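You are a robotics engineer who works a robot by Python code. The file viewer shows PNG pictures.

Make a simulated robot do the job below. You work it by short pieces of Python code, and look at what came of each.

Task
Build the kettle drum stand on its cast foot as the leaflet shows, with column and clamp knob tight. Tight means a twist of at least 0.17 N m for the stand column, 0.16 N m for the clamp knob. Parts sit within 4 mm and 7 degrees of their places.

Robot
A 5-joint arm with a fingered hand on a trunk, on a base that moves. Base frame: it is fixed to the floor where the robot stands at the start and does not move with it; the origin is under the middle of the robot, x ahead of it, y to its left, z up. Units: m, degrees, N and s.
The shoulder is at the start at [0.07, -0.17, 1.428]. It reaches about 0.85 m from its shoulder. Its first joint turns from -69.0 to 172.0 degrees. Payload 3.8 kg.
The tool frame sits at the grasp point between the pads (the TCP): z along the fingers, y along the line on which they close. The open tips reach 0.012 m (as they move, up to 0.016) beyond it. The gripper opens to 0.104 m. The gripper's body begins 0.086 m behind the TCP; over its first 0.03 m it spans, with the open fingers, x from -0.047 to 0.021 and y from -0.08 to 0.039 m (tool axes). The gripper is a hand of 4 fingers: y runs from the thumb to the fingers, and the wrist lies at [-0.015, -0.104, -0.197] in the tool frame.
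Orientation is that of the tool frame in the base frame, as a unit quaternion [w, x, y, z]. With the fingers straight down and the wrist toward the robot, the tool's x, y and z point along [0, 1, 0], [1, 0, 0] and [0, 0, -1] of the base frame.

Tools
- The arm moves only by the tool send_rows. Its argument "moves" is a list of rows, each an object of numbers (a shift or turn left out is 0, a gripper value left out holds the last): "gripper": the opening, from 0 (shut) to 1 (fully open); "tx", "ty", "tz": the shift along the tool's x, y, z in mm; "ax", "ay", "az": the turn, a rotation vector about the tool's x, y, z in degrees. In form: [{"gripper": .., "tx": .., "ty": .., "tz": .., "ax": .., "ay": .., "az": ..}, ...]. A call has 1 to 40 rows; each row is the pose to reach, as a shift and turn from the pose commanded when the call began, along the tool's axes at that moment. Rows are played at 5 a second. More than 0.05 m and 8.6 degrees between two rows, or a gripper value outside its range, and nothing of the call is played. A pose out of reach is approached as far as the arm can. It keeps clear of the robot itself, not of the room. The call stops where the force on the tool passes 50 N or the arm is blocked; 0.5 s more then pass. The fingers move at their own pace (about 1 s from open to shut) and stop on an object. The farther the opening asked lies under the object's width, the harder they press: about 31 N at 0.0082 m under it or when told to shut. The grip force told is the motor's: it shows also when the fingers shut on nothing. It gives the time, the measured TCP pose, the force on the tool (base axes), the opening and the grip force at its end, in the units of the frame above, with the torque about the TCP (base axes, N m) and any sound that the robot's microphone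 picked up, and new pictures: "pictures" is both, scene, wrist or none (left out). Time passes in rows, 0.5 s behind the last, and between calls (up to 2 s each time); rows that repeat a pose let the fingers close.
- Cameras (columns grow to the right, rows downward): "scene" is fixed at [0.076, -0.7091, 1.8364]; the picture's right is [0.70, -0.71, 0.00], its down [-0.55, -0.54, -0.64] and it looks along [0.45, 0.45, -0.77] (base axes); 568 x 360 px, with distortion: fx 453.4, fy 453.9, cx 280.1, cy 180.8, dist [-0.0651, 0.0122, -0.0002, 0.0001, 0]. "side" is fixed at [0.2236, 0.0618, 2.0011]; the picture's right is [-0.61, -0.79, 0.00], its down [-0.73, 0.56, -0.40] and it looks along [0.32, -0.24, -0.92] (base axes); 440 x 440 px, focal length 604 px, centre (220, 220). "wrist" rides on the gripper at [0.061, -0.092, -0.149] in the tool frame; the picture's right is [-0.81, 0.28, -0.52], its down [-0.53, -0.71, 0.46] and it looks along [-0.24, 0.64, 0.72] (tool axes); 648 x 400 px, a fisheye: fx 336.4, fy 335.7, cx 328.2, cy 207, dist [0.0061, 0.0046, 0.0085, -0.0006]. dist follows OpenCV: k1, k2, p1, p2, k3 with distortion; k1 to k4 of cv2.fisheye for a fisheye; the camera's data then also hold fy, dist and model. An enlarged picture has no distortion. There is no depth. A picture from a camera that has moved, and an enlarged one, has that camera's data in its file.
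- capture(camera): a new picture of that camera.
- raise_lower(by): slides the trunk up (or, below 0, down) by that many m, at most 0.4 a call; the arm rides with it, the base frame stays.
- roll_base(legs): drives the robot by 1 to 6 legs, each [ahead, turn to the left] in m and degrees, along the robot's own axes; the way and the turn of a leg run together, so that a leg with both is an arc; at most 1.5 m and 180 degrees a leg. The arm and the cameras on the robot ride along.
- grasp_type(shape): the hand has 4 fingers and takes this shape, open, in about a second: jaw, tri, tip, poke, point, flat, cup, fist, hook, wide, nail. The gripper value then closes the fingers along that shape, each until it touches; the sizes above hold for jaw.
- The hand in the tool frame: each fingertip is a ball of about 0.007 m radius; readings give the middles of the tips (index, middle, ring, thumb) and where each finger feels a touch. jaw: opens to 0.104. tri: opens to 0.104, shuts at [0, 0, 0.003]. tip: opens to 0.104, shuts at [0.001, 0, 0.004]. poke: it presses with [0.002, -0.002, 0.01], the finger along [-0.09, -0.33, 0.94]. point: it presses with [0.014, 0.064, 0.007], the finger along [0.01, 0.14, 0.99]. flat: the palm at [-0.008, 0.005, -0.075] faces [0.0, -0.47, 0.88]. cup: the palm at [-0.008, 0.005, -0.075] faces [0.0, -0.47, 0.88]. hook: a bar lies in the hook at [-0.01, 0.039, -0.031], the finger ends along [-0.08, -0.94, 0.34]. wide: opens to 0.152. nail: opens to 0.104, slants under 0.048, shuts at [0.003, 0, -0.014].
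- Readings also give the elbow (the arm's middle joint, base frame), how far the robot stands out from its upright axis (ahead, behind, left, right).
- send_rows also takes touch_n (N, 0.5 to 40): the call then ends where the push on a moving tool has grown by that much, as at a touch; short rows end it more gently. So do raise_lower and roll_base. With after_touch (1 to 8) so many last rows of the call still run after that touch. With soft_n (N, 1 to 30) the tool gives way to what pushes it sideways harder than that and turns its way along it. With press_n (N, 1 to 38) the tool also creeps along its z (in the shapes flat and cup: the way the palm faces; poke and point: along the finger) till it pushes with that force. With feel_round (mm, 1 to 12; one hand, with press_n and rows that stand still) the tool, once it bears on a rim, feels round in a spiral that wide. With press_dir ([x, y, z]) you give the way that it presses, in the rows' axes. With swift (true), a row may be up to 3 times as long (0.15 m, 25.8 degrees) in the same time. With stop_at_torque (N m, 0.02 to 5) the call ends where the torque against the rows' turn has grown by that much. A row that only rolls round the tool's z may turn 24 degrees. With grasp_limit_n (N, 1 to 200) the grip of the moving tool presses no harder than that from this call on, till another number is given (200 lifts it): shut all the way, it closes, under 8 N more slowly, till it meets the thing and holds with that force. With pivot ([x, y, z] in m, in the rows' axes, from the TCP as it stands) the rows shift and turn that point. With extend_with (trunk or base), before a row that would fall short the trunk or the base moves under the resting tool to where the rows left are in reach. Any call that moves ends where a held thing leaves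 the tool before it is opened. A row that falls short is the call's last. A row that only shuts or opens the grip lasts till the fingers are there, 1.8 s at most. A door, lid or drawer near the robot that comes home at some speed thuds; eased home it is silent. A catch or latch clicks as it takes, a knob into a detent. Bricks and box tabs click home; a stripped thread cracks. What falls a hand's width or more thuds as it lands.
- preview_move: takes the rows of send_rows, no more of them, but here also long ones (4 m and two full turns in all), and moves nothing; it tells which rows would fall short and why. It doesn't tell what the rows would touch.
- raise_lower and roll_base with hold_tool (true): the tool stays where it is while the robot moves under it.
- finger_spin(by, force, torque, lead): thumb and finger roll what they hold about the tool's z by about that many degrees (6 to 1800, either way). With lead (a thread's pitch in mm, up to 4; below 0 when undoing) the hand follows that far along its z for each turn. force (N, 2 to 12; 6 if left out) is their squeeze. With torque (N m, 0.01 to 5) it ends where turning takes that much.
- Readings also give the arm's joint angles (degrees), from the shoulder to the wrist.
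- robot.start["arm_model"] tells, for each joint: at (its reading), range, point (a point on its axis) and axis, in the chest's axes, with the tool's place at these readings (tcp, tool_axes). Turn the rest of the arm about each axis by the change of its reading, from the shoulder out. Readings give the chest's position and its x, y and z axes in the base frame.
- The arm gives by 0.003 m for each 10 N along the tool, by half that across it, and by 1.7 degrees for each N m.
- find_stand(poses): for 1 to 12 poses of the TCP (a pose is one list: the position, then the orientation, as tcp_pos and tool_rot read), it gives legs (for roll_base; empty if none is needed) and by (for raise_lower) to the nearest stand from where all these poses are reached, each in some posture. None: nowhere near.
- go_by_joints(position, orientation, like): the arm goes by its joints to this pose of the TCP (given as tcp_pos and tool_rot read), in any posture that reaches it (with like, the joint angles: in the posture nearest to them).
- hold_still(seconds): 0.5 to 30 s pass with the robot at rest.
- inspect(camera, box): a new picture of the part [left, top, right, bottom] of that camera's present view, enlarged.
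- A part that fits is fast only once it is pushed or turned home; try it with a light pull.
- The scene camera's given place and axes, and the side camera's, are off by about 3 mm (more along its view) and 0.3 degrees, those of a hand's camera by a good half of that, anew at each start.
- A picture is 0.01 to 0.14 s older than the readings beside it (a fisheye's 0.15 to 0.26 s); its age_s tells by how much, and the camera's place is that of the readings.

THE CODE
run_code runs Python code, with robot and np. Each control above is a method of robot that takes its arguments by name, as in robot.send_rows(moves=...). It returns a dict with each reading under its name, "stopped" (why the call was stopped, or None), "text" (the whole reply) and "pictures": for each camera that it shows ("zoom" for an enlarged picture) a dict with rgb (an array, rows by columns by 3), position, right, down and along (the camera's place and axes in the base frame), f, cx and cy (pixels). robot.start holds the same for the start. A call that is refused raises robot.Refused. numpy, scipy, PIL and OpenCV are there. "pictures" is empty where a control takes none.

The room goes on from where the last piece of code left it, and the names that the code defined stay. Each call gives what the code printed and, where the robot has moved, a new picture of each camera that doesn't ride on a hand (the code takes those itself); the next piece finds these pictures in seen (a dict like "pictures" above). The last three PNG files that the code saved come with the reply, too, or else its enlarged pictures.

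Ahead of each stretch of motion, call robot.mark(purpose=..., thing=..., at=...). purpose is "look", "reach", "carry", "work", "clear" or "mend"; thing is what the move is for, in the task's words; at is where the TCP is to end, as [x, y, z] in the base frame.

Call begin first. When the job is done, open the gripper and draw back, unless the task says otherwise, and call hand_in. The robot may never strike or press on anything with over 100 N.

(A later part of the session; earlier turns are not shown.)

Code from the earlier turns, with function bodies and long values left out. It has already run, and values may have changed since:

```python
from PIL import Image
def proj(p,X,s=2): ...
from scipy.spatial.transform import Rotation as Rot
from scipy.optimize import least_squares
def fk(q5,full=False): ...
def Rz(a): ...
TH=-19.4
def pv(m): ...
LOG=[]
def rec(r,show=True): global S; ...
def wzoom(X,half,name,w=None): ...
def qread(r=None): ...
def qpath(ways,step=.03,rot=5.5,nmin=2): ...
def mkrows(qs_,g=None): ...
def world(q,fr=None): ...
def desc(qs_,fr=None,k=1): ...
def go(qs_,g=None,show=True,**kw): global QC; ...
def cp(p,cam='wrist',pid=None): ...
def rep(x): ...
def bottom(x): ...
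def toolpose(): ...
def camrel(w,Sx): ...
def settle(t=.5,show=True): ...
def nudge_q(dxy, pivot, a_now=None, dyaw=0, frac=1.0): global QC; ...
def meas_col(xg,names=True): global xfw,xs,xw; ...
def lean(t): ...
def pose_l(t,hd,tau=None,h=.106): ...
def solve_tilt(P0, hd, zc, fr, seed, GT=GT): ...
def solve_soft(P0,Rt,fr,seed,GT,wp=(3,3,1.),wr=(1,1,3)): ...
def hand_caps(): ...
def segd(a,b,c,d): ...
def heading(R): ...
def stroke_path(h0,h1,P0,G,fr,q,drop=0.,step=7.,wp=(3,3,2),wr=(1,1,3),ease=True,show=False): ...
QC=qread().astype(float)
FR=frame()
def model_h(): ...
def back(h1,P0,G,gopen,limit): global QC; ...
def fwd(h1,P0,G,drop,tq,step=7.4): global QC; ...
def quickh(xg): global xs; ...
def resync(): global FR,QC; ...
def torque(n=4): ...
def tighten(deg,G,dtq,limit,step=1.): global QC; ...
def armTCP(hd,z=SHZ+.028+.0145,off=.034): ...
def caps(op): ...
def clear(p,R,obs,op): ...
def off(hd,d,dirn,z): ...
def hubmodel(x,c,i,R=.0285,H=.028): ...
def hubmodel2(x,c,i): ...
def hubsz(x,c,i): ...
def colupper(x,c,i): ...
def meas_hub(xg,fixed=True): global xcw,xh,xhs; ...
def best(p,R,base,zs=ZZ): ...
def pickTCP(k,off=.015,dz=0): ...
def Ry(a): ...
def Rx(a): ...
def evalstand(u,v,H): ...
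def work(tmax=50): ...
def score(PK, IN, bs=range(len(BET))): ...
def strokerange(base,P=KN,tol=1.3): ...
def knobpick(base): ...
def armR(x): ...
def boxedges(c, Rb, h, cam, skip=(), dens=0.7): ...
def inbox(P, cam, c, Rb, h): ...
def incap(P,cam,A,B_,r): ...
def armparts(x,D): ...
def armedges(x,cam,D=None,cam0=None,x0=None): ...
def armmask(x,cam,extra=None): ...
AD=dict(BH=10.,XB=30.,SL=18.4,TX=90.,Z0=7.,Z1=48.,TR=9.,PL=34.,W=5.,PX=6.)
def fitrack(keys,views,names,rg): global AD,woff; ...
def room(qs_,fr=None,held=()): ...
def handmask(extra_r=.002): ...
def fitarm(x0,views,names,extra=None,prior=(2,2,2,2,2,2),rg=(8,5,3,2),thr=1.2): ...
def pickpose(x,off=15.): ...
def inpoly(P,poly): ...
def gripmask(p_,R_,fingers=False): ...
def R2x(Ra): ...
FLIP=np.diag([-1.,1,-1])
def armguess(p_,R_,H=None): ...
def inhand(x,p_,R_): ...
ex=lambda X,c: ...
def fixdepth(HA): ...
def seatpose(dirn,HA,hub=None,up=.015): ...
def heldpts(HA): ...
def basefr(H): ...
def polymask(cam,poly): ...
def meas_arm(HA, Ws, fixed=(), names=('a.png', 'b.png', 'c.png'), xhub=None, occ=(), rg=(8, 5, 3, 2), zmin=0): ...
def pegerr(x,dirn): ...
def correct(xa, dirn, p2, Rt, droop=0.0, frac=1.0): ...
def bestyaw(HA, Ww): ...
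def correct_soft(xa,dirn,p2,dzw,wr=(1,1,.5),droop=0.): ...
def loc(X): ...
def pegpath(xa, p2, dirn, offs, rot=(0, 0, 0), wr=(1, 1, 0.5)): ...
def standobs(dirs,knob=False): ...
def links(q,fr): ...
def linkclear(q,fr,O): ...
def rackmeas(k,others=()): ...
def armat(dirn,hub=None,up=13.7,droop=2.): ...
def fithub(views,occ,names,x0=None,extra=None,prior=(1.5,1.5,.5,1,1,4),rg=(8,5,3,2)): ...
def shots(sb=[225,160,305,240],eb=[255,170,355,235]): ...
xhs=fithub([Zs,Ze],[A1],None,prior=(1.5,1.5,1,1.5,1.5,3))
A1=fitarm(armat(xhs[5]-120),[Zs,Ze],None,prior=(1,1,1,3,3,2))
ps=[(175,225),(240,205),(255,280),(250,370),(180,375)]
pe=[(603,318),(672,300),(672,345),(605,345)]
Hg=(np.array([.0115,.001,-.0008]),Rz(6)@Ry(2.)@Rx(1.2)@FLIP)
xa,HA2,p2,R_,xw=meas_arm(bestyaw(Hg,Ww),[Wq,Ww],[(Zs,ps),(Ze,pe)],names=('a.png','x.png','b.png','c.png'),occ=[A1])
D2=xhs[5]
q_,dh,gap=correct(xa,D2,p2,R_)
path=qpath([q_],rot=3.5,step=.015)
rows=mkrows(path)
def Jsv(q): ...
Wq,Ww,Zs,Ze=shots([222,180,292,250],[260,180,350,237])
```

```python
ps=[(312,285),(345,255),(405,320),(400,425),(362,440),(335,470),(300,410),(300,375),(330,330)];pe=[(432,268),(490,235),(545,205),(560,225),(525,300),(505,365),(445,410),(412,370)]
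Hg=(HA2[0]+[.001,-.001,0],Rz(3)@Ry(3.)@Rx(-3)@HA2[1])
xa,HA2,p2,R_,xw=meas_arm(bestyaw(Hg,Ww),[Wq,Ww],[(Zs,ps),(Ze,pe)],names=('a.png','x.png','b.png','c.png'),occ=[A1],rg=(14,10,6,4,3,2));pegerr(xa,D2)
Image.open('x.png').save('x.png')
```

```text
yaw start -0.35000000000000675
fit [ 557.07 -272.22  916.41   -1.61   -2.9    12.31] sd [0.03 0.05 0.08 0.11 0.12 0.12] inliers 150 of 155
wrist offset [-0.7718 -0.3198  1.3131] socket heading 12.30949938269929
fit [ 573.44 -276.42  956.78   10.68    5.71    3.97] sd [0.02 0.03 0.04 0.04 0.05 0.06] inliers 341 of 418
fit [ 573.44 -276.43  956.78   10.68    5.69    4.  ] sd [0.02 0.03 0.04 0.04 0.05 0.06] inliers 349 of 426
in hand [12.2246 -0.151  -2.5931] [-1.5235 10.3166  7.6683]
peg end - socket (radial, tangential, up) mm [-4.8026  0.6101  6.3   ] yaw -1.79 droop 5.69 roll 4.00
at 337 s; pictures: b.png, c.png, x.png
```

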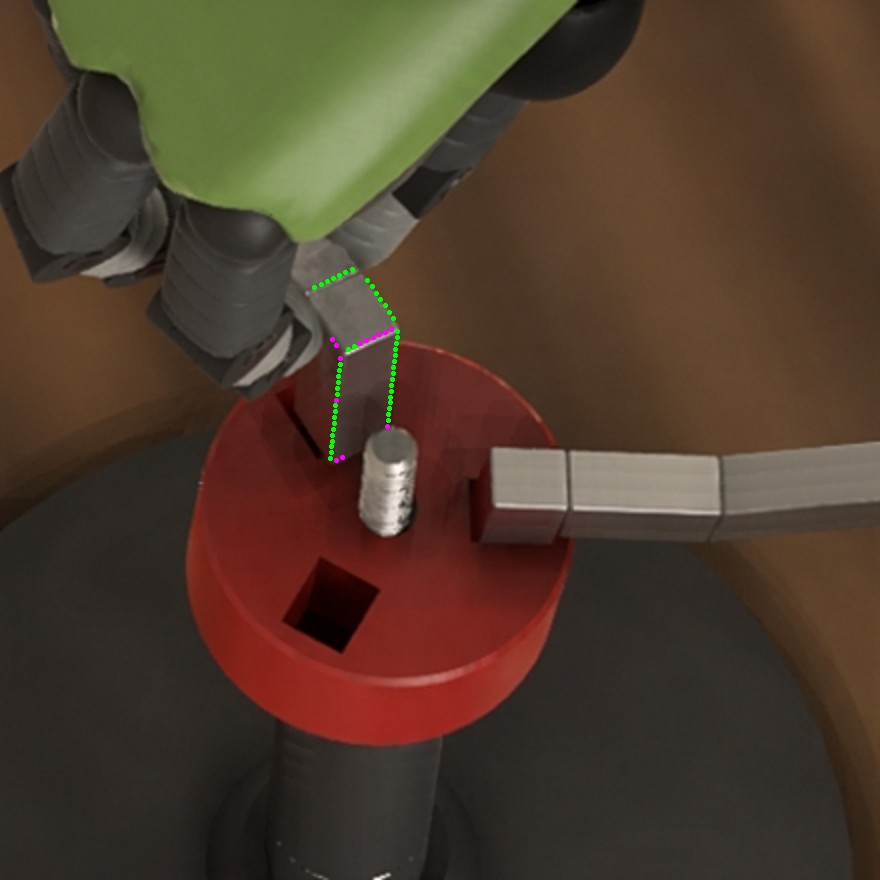

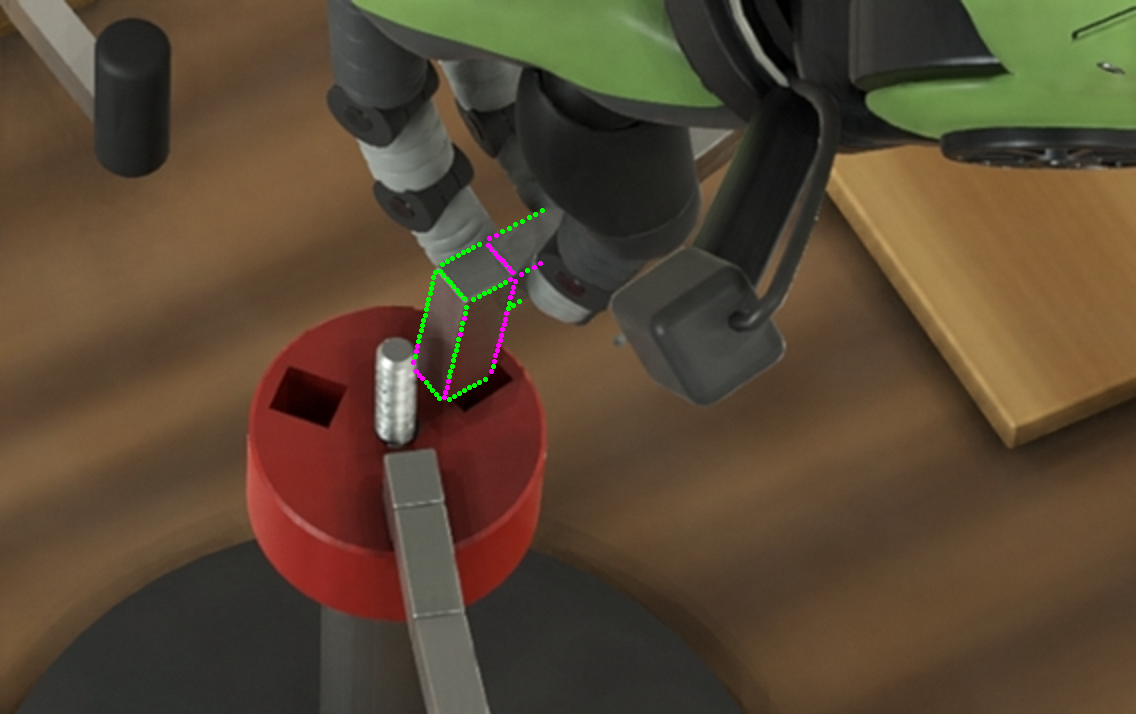

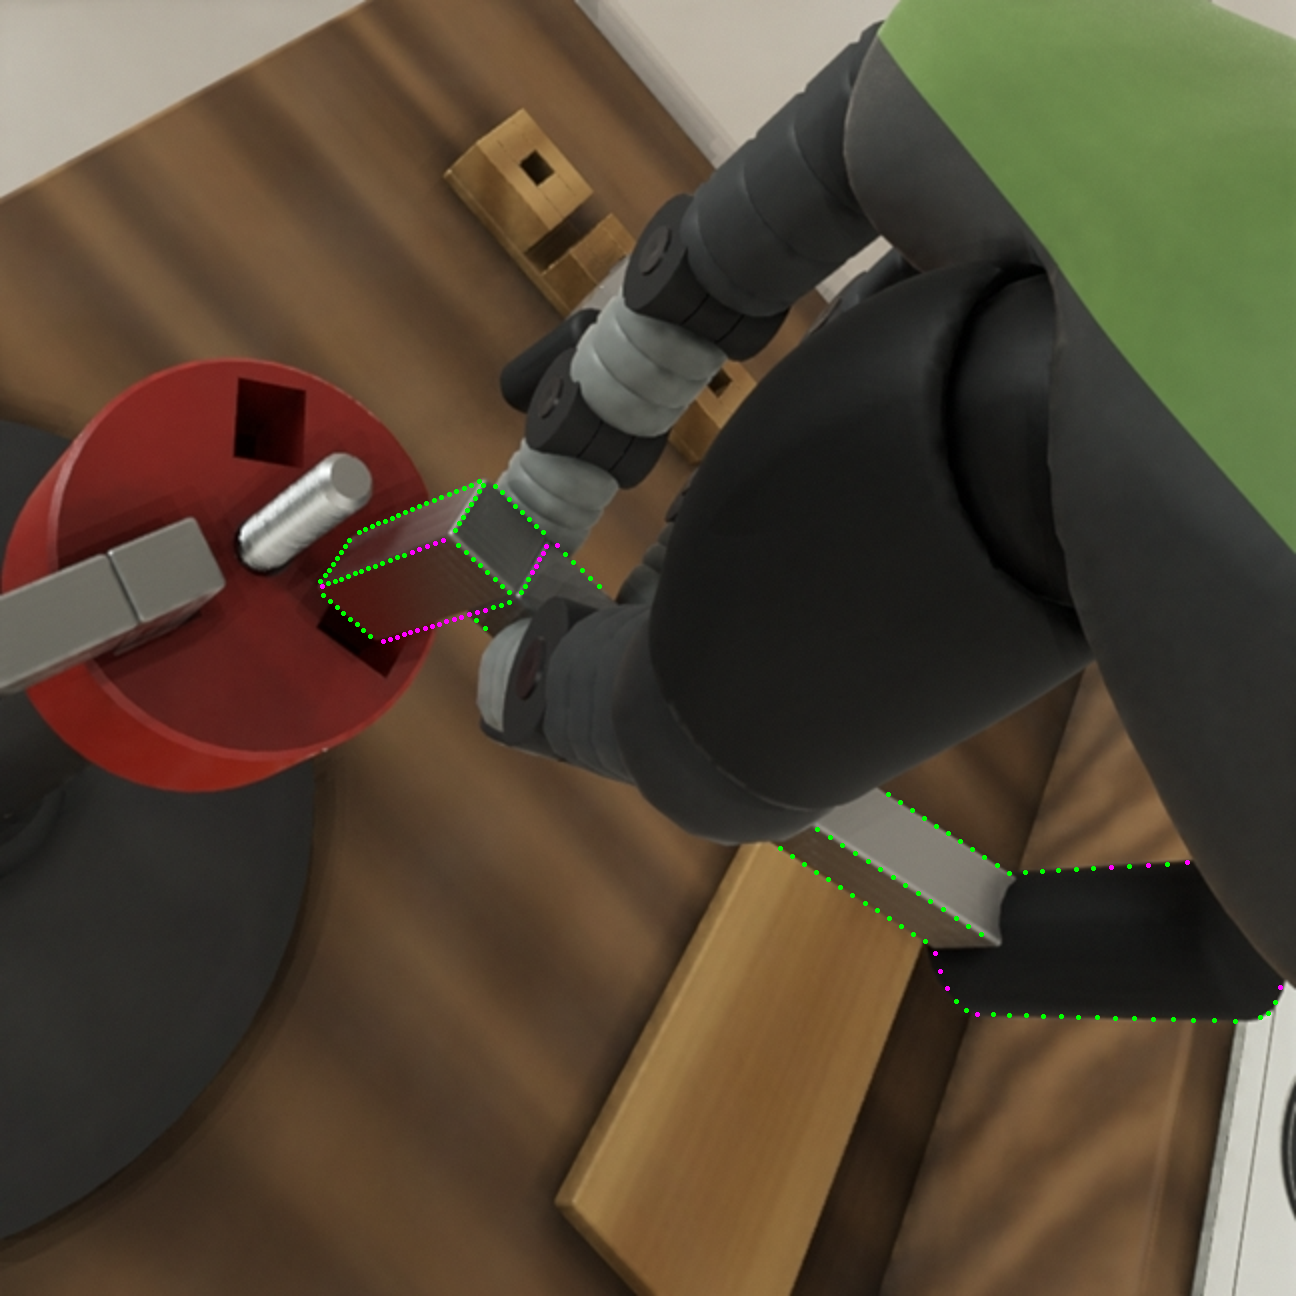

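```python
for r in LOG[-26:]:
    if 'fingertips' in r: print(r['time'],r['grip_width'],r['gripper_force'],[np.round(np.array(r['fingertips'][i])*1000,1).tolist() for i in(0,1,3)],[None if t is None else np.round(np.array(t)*1000,1).tolist() for t in (r.get('touch') or [None]*4)][1])
W2=cp(wzoom(toolpose()[0]+toolpose()[1]@[-.015,0,.01],130,'x.png'));print(np.abs(W2['rgb'].astype(float)-Ww['rgb']).mean())
xb=fitarm(xa,[dict(W2,position=W2['position']+p2-toolpose()[0])],None,gripmask(p2,R_),prior=(.3,.3,.3,2,2,2),rg=(6,4,3,2));print(xb-xa)
```

```text
303.0 0.005 20.5 [[9.2, 7.8, 3.4], [-10.0, 9.1, 3.4], [-0.5, -9.2, 2.1]] [-10.1, 4.9, 3.8]
304.0 0.0053 19.8 [[7.2, 8.8, 3.6], [-10.0, 9.1, 3.4], [-0.5, -9.2, 2.1]] [-10.2, 5.3, 2.8]
305.3 0.0053 20.3 [[7.2, 8.8, 3.6], [-10.0, 9.1, 3.4], [-0.5, -9.2, 2.1]] [-10.3, 5.1, 2.8]
305.8 0.0053 20.4 [[7.2, 8.8, 3.6], [-10.0, 9.1, 3.4], [-0.5, -9.2, 2.1]] [-9.5, 4.5, 3.3]
306.9 0.0053 19.9 [[7.2, 8.8, 3.6], [-10.0, 9.1, 3.4], [-0.5, -9.2, 2.1]] [-10.0, 4.8, 2.6]
307.6 0.0053 20.1 [[7.2, 8.8, 3.6], [-10.0, 9.1, 3.4], [-0.5, -9.2, 2.1]] [-11.0, 4.7, 2.5]
308.1 0.0053 20.0 [[7.2, 8.8, 3.6], [-10.0, 9.1, 3.4], [-0.5, -9.2, 2.1]] [-9.4, 4.9, 2.6]
309.6 0.0054 20.4 [[7.2, 8.8, 3.6], [-8.9, 9.3, 3.5], [-0.5, -9.2, 2.1]] [-10.2, 4.0, 3.2]
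310.1 0.0054 20.0 [[7.2, 8.8, 3.6], [-8.9, 9.3, 3.5], [-0.5, -9.2, 2.1]] [-9.3, 3.9, 2.7]
312.0 0.0058 19.8 [[7.2, 8.8, 3.6], [-8.9, 9.3, 3.5], [-0.5, -9.2, 2.1]] [-9.4, 3.7, 2.2]
312.5 0.0058 19.9 [[7.2, 8.8, 3.6], [-8.9, 9.3, 3.5], [-0.5, -9.2, 2.1]] [-10.5, 4.0, 2.2]
314.0 0.0301 0.0 [[8.8, 22.4, 4.5], [-8.5, 20.9, 3.2], [0.5, -22.3, 3.1]] None
315.1 0.0301 0.0 [[8.8, 22.4, 4.5], [-8.5, 20.9, 3.2], [0.5, -22.3, 3.1]] None
317.2 0.0301 0.0 [[8.8, 22.4, 4.5], [-8.5, 20.9, 3.2], [0.5, -22.3, 3.1]] None
318.8 0.0301 0.0 [[8.8, 22.4, 4.5], [-8.5, 20.9, 3.2], [0.5, -22.3, 3.1]] None
320.3 0.0301 0.0 [[8.8, 22.4, 4.5], [-8.5, 20.9, 3.2], [0.5, -22.3, 3.1]] None
320.8 0.0301 0.2 [[8.8, 22.4, 4.5], [-8.5, 20.9, 3.2], [0.5, -22.3, 3.1]] None
322.3 0.0053 20.6 [[7.6, 9.3, 4.0], [-8.6, 8.5, 4.3], [0.0, -9.9, 2.8]] [-8.9, 5.4, 3.7]
324.3 0.0033 20.1 [[9.2, 8.6, 4.0], [-9.0, 9.3, 4.4], [0.0, -9.9, 2.8]] [-8.5, 4.2, 3.4]
324.8 0.0033 19.6 [[9.2, 8.6, 4.0], [-9.0, 9.3, 4.4], [0.0, -9.9, 2.8]] [-9.3, 3.7, 3.6]
330.7 0.004 19.9 [[9.2, 8.6, 4.0], [-11.2, 8.3, 4.8], [-0.9, -11.1, 2.8]] [-11.6, 3.8, 3.4]
333.0 0.0051 20.2 [[8.2, 9.1, 3.5], [-13.6, 7.0, 2.4], [-2.5, -10.6, 3.8]] [-13.7, 3.3, 2.7]
333.5 0.0052 19.6 [[8.9, 9.4, 3.6], [-13.6, 7.0, 2.4], [-2.5, -10.6, 3.8]] [-14.1, 3.6, 2.8]
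335.6 0.0039 19.8 [[8.3, 8.0, 2.8], [-8.9, 7.8, 4.3], [-2.5, -10.6, 3.8]] [-8.7, 2.8, 4.9]
336.6 0.0052 20.1 [[8.3, 8.0, 2.8], [-13.1, 4.5, 2.6], [-0.3, -11.9, 2.4]] [-13.3, 1.2, 3.1]
337.1 0.0051 19.7 [[8.3, 8.0, 2.8], [-12.8, 4.8, 2.6], [-0.3, -11.9, 2.4]] [-11.7, 0.9, 2.9]
2.3812482535690696
fit [ 573.48 -276.29  956.59   10.58    5.61    3.92] sd [0.05 0.08 0.12 0.07 0.08 0.09] inliers 148 of 172
[ 0.039   0.1337 -0.187  -0.0961 -0.0822 -0.0815]
at 337 s; pictures: x.png
```

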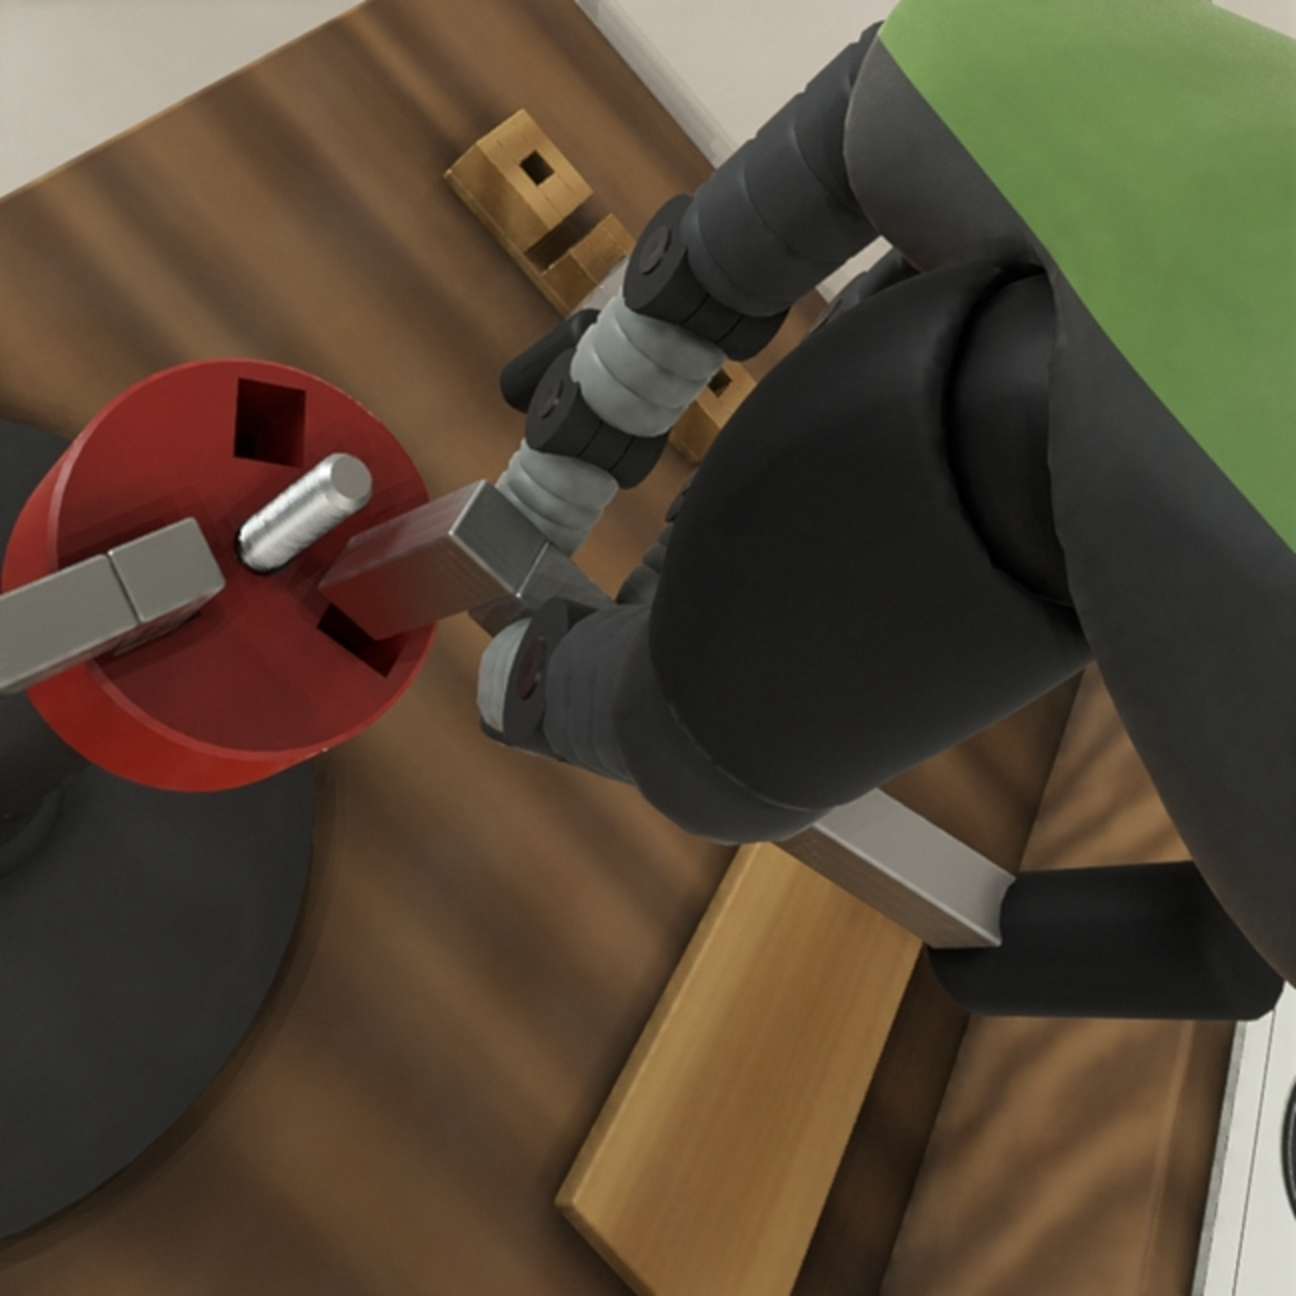

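```python
def pegpath(xa,p2,dirn,offs,rot=(0,0,0),wr=(1,1,.5),fr_=None):
    resync();p,R=world(QC,FR);Rd=Rz(TH+dirn)
    rel=xa[:3]/1000+armR(xa)@np.array([0,0,-AD['PL']])/1000-p2;q=QC;out=[]
    for i,o in enumerate(offs):
        f=1. if fr_ is None else fr_[i];dR=Rot.from_rotvec(np.radians(Rd@np.array(rot,float))*f).as_matrix()
        q,e=solve_soft(p+rel+Rd@np.array(o,float)/1000,dR@R,FR,q,R.T@rel,wp=(10,10,5),wr=wr);out.append(q)
    print('last: pos err',(Rd.T@e[:3]).round(2),'rot err',(Rd.T@e[3:]).round(2),'q',q.round(1));return out
for dz in(0,-3,-6,-9):
    pegpath(xa,p2,D2,[(4.8,-.6,dz)],rot=(-1.5,-5.7,1.8))
```

```text
last: pos err [ 0.    0.01 -0.05] rot err [0.16 2.19 3.93] q [-57.9  94.8 100.4  15.4  44.6]
last: pos err [ 0.    0.   -0.03] rot err [-0.05  1.18  2.14] q [-57.5  93.5 101.7  12.4  44.4]
last: pos err [ 0.  0. -0.] rot err [-0.02  0.08  0.15] q [-57.   91.8 102.9   9.5  43.9]
last: pos err [-0.   -0.    0.03] rot err [ 0.41 -1.01 -1.92] q [-56.3  89.6 103.9   6.9  43.1]
at 337 s; pictures: none, as the robot has not moved
```

```python
fs=[.2,.5,.8,1.]
path=pegpath(xa,p2,D2,[(4.8*f,-.6*f,-3.8*f) for f in fs],rot=(-1.5,-5.7,1.8),fr_=fs)
rows=[dict(w,gripper=0.) for w in mkrows(path)];assert pv(rows).startswith('every')
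rec(robot.send_rows(moves=rows,grasp_limit_n=12));QC=path[-1]
Wq,Ww,Zs,Ze=shots([230,190,280,240],[265,185,335,230]);Image.open('x.png').save('x.png')
```

```text
last: pos err [ 0.    0.   -0.02] rot err [-0.08  0.89  1.63] q [-57.4  93.1 102.   11.6  44.3]
time: 338.4
tcp_pos: [0.588, -0.2745, 0.9513]
tool_rot: [0.084, -0.018, 0.996, 0.007]
contact_force: [-0.4, -0.1, -1.5]
wrist_torque: [-0.01, 0.03, 0.0]
grip_width: 0.0043
gripper_force: 12.1
shape: tri
fingertips: [[0.0077, 0.0071, 0.0028], [-0.0076, 0.0095, 0.0053], [-0.0247, -0.0038, -0.0661], [-0.0043, -0.0109, 0.0036]]
touch: [[0.0068, 0.0023, 0.0033], [-0.0087, 0.0049, 0.0044], -, [-0.0031, -0.0057, 0.0031]]
joint angles: [-57.3, 93.0, 0.0, 102.0, 0.0, 11.7, 44.2]
elbow: [0.4754, -0.5022, 1.3888]
joints allow a turn about the tool's z of: [0.0, 0.0]
trunk travel left (down, up): [-0.856, 0.084]
robot x, y, heading: [0.077, -0.172, 39.5]
stands out: [0.375, 0.272, 0.309, 0.568]
chest position: [0.0742, -0.1747, 1.4025]
chest axes: [[0.7711, 0.6367, 0.0], [-0.6367, 0.7711, 0.0003], [0.0002, -0.0003, 1.0]]
at 338 s; pictures: scene, side, b.png, c.png, x.png
```

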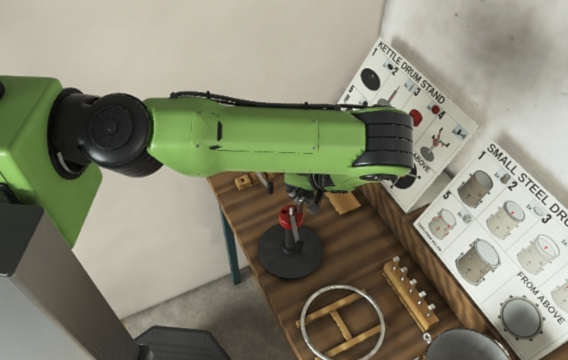

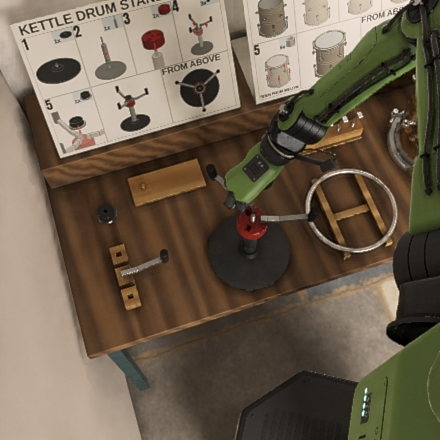

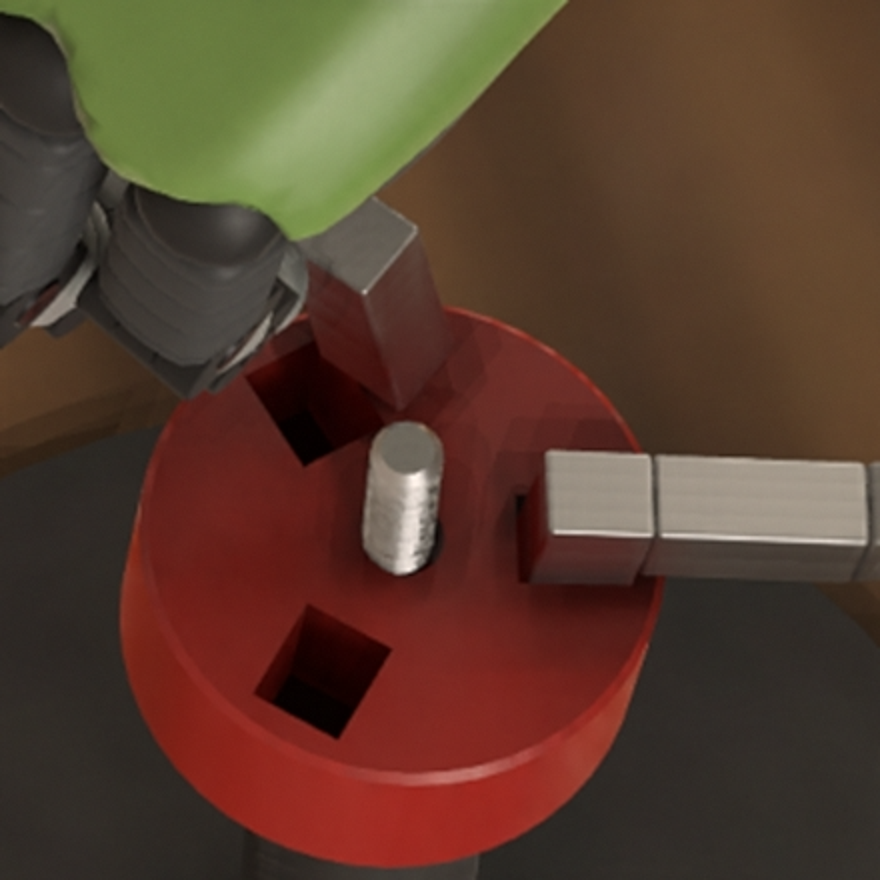

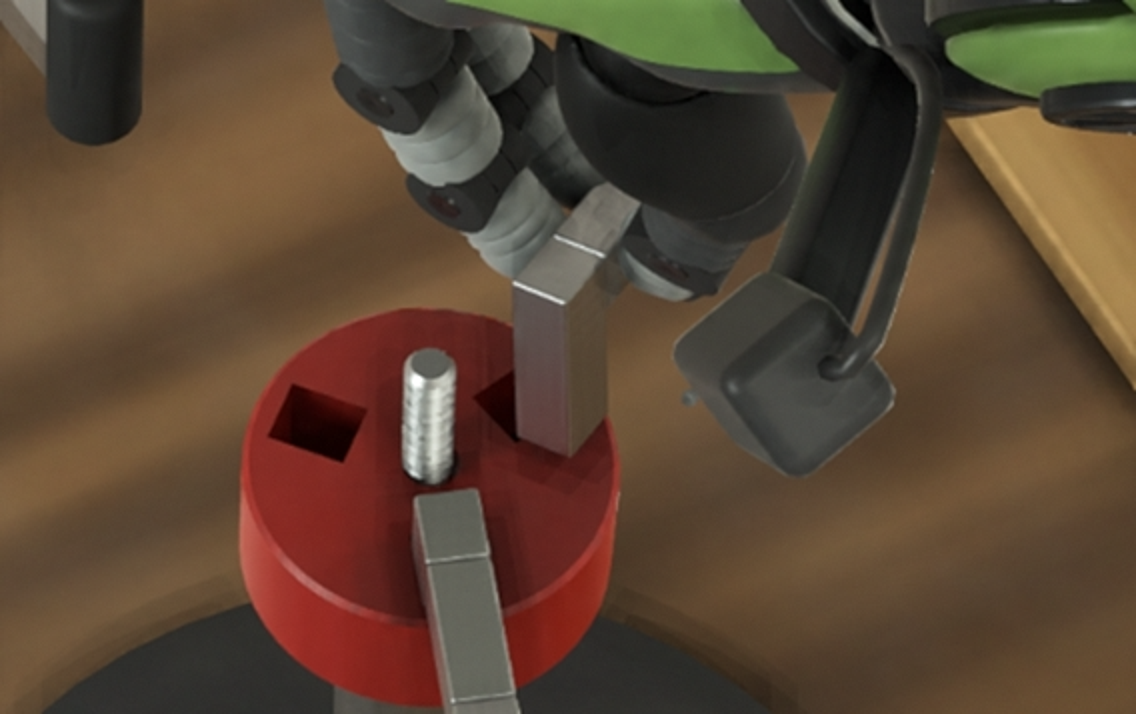

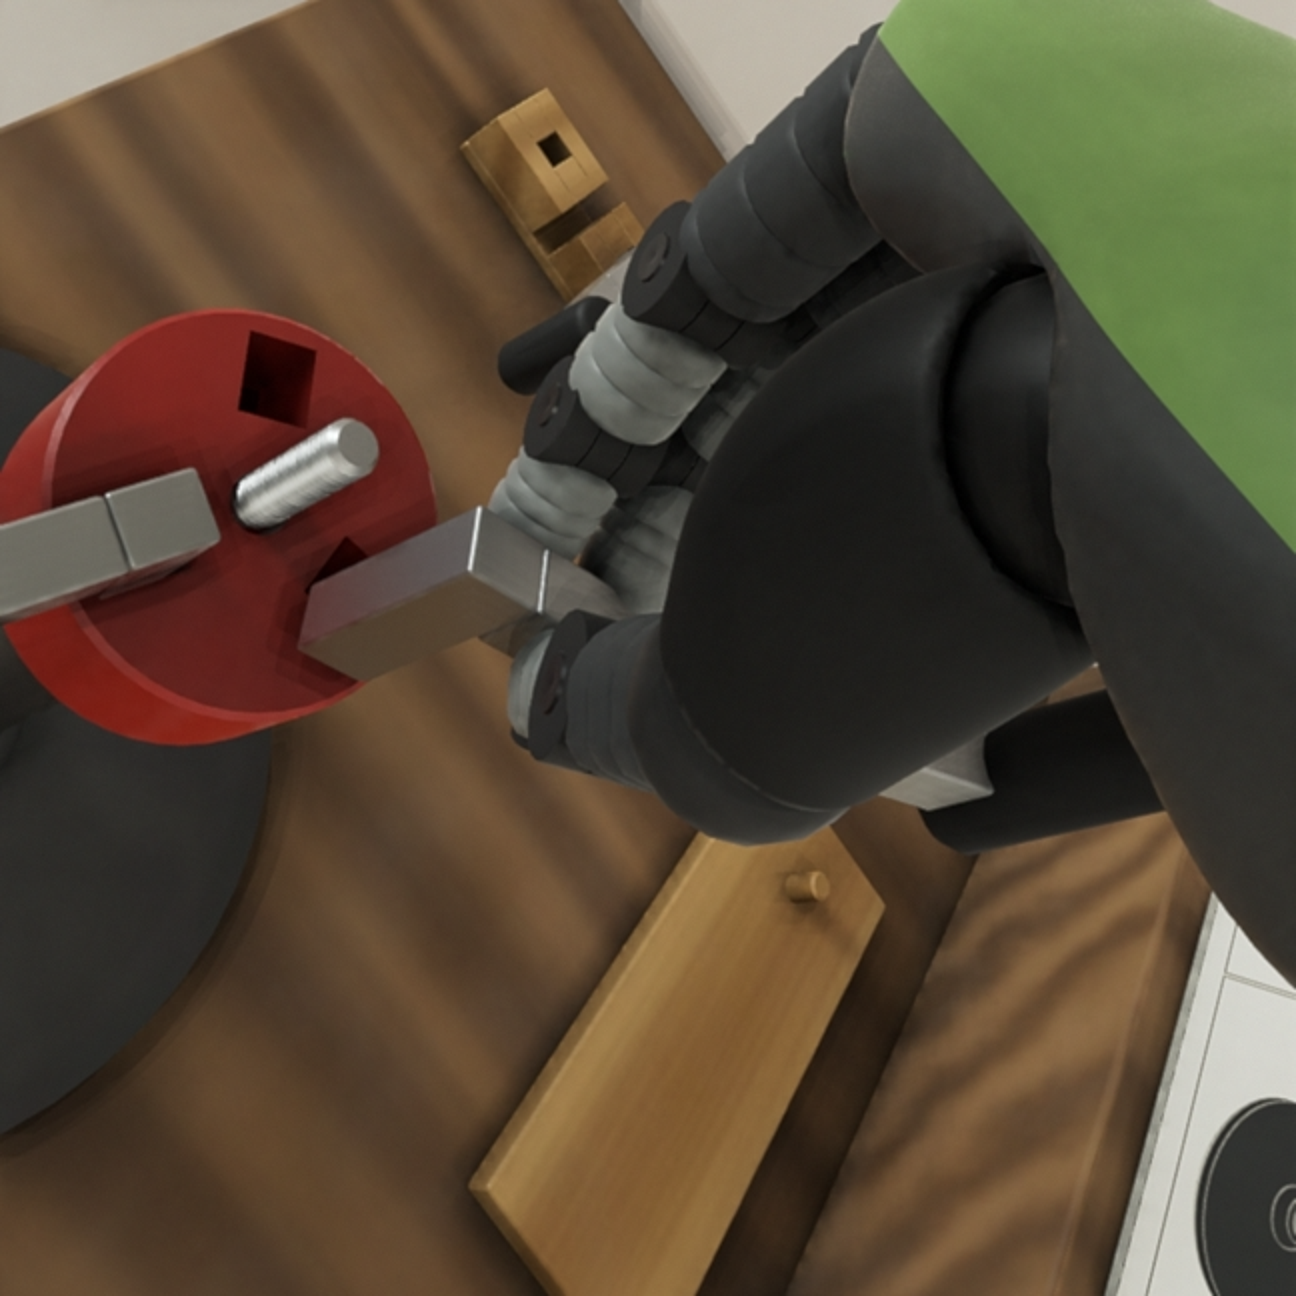

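```python
def fromcorners(x0,obs):
    # obs: (picture, uv at 2x, point in the arm's frame mm)
    def f(x): return np.concatenate([(proj(c,x[:3]/1000+armR(x)@np.array(a)/1000)-uv) for c,uv,a in obs])
    s=least_squares(f,x0);print('corner fit',s.x.round(1),np.abs(s.fun).max().round(1));return s.x
x_=fromcorners(xa,[(Zs,(364,292),(-6,5,0)),(Zs,(417,228),(-6,-5,0)),(Zs,(400,410),(-6,5,-33)),(Ze,(513,283),(-6,5,0)),(Ze,(565,304),(-6,-5,0)),(Ze,(570,457),(-6,-5,-33)),(Ze,(606,257),(6,-5,0)),(Ze,(555,236),(6,5,0))])
p_,R_=toolpose();Hg=inhand(x_,p_+[-.0007,-.0005,.0007],R_)
ps=[(305,245),(378,195),(425,225),(455,340),(402,418),(315,355)];pe=[(505,280),(600,175),(645,195),(612,290),(612,420),(572,463),(508,440)]
xa,HA2,p2,R_,xw=meas_arm(bestyaw(Hg,Ww),[Wq,Ww],[(Zs,ps),(Ze,pe)],names=('a.png','x.png','b.png','c.png'),occ=[A1],rg=(14,10,6,4,3,2));pegerr(xa,D2)
Image.open('x.png').save('x.png')
def padinfo(H):
    print('finger balls in the arm frame (along, across, up):',[np.round(H[1].T@(np.array(S['fingertips'][i])-H[0])*1000,1).tolist() for i in(0,1,3)])
padinfo(HA2)
```

```text
corner fit [ 576.9 -279.1  954.8   30.3    6.7   -7.4] 3.2
yaw start -0.35000000000000675
fit [ 556.21 -272.33  917.23   -1.75   -3.1    12.17] sd [0.04 0.06 0.08 0.12 0.13 0.14] inliers 145 of 153
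wrist offset [ 0.0872 -0.2075  0.49  ] socket heading 12.166327765806294
fit [ 577.15 -279.06  954.75   30.49    7.19   -7.14] sd [0.02 0.02 0.03 0.04 0.06 0.06] inliers 270 of 325
fit [ 577.14 -279.07  954.76   30.5     7.2    -7.12] sd [0.02 0.02 0.03 0.04 0.06 0.06] inliers 271 of 332
in hand [10.3939 -2.8321 -3.6737] [ 7.4175 16.3308 -9.9944]
peg end - socket (radial, tangential, up) mm [-0.252  -9.1267  4.5505] yaw 18.03 droop 7.20 roll -7.12
finger balls in the arm frame (along, across, up): [[5.9, 9.9, -3.9], [21.5, 9.6, -1.9], [14.8, -9.9, -4.2]]
at 338 s; pictures: b.png, c.png, x.png
```

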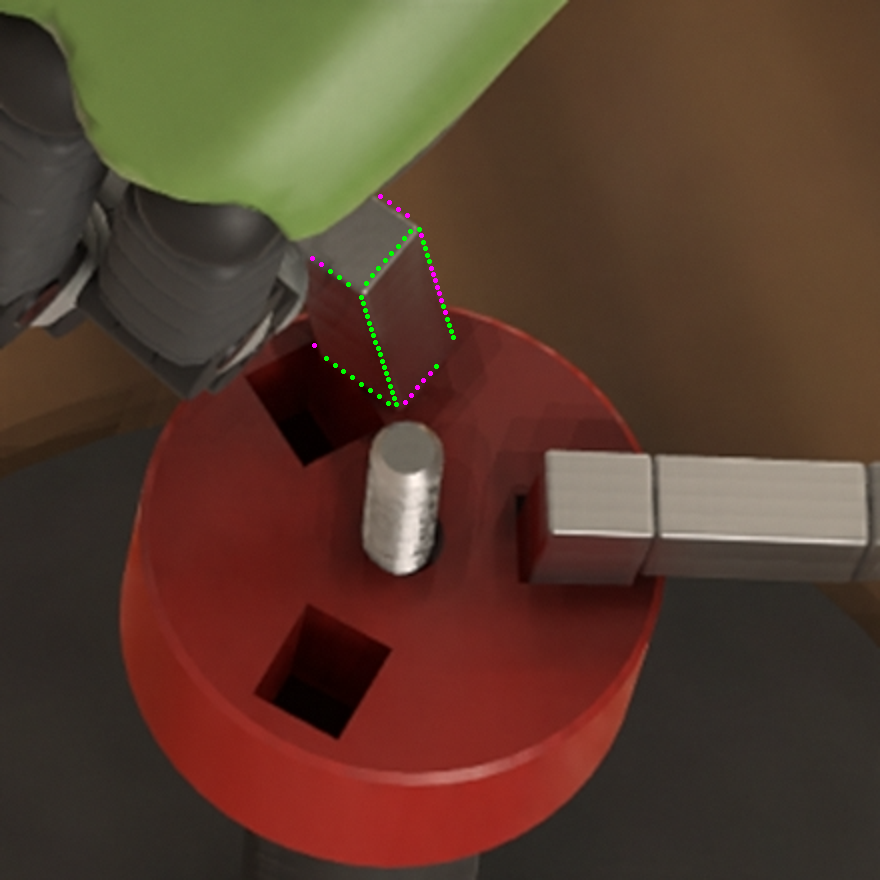

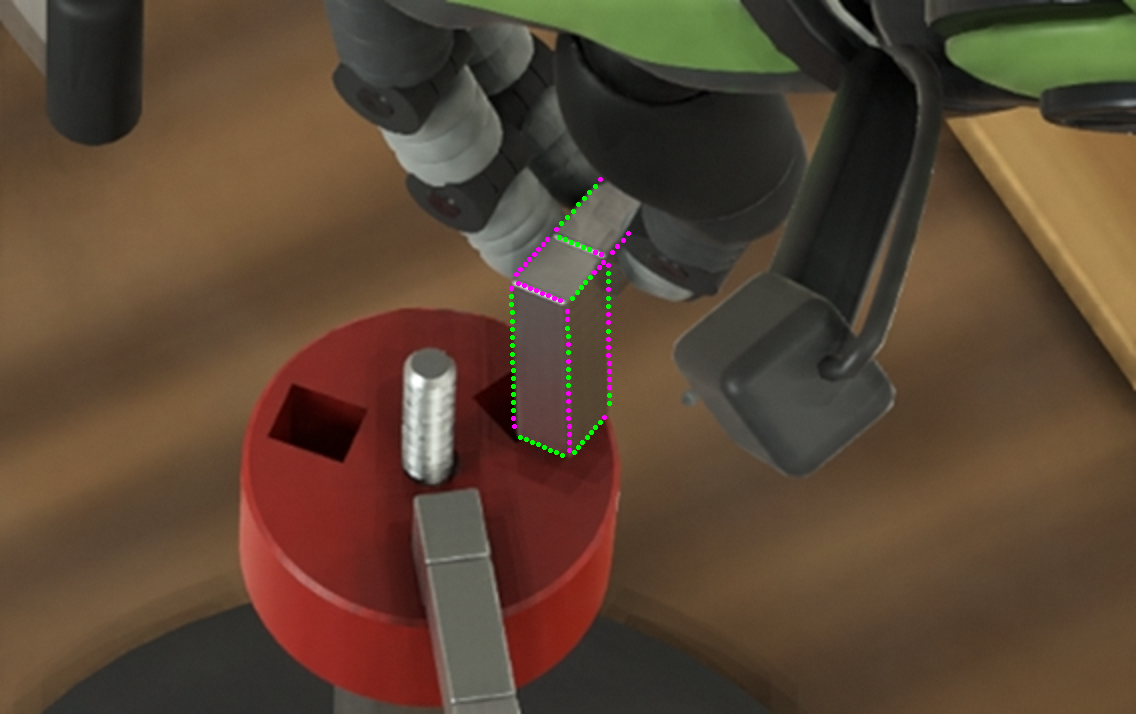

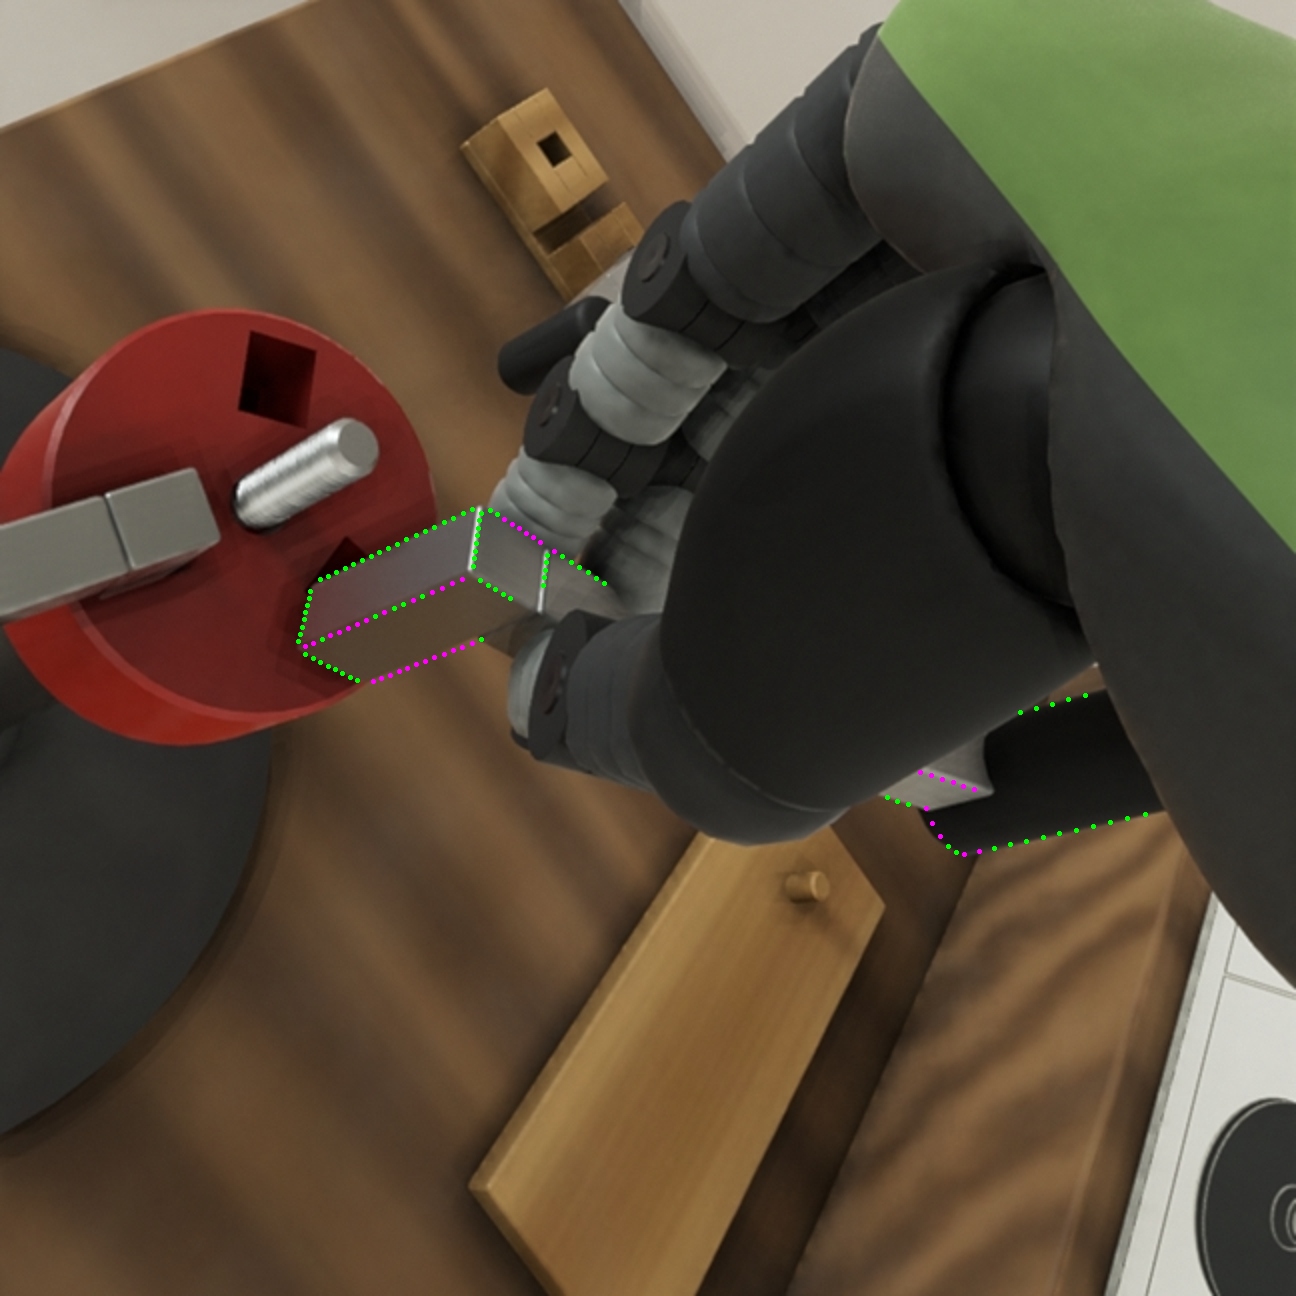

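```python
def rotneed(xa,dirn,droop=0.,roll=2.): return Rz(TH+dirn).T@np.degrees(Rot.from_matrix(Rz(TH+dirn)@Ry(droop)@Rx(roll)@armR(xa).T).as_rotvec())
rn=rotneed(xa,D2);print(rn)
for dz in(6,3,0,-3,-6,-10,-15):
    print(dz,end=' ');pegpath(xa,p2,D2,[(.25,9.13,dz)],rot=rn)
```

```text
[ 10.1671  -5.6963 -18.5401]
6 last: pos err [ 0.01  0.01 -0.11] rot err [ 0.98  6.11 17.48] q [-52.4  83.7  96.6  23.5  41.2]
3 last: pos err [ 0.01  0.01 -0.11] rot err [ 0.52  5.71 16.17] q [-52.3  83.   97.4  21.4  41.1]
0 last: pos err [ 0.01  0.01 -0.1 ] rot err [ 0.07  5.29 14.77] q [-52.2  82.3  98.2  19.2  41. ]
-3 last: pos err [ 0.01  0.01 -0.1 ] rot err [-0.36  4.83 13.29] q [-52.   81.4  99.   17.   40.9]
-6 last: pos err [ 0.01  0.01 -0.09] rot err [-0.76  4.35 11.73] q [-51.8  80.5  99.9  14.6  40.7]
-10 last: pos err [ 0.01  0.01 -0.08] rot err [-1.16  3.66  9.55] q [-51.4  78.9 101.   11.5  40.3]
-15 last: pos err [ 0.01  0.01 -0.06] rot err [-1.35  2.74  6.88] q [-50.6  76.6 102.1   8.1  39.5]
at 338 s; pictures: none, as the robot has not moved
```

```python
robot.mark(purpose='mend',thing='second arm',at=armTCP(100).round(4).tolist())
rec(robot.raise_lower(by=.028));resync()
Wq,Ww,Zs,Ze=shots([225,180,285,240],[265,178,345,230]);Image.open('x.png').save('x.png')
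```

```text
time: 339.2
tcp_pos: [0.589, -0.2734, 0.982]
tool_rot: [0.084, -0.018, 0.996, 0.007]
contact_force: [0.2, -0.1, -0.7]
wrist_torque: [0.0, 0.03, -0.02]
grip_width: 0.0044
gripper_force: 12.3
shape: tri
fingertips: [[0.0076, 0.0083, 0.0035], [-0.0093, 0.0094, 0.0039], [-0.0247, -0.0038, -0.0661], [-0.0023, -0.0116, 0.0036]]
touch: [[0.0074, 0.0036, 0.0031], [-0.0108, 0.0035, 0.0038], -, [-0.001, -0.0063, 0.0028]]
joint angles: [-57.3, 93.0, 0.0, 102.1, 0.0, 11.6, 44.3]
elbow: [0.478, -0.5008, 1.414]
trunk travel left (down, up): [-0.884, 0.056]
robot x, y, heading: [0.077, -0.172, 39.5]
stands out: [0.376, 0.272, 0.309, 0.567]
chest position: [0.0737, -0.1737, 1.4319]
chest axes: [[0.7711, 0.6367, 0.0001], [-0.6367, 0.7711, -0.0001], [-0.0002, 0.0, 1.0]]
at 339 s; pictures: scene, side, b.png, c.png, x.png
```

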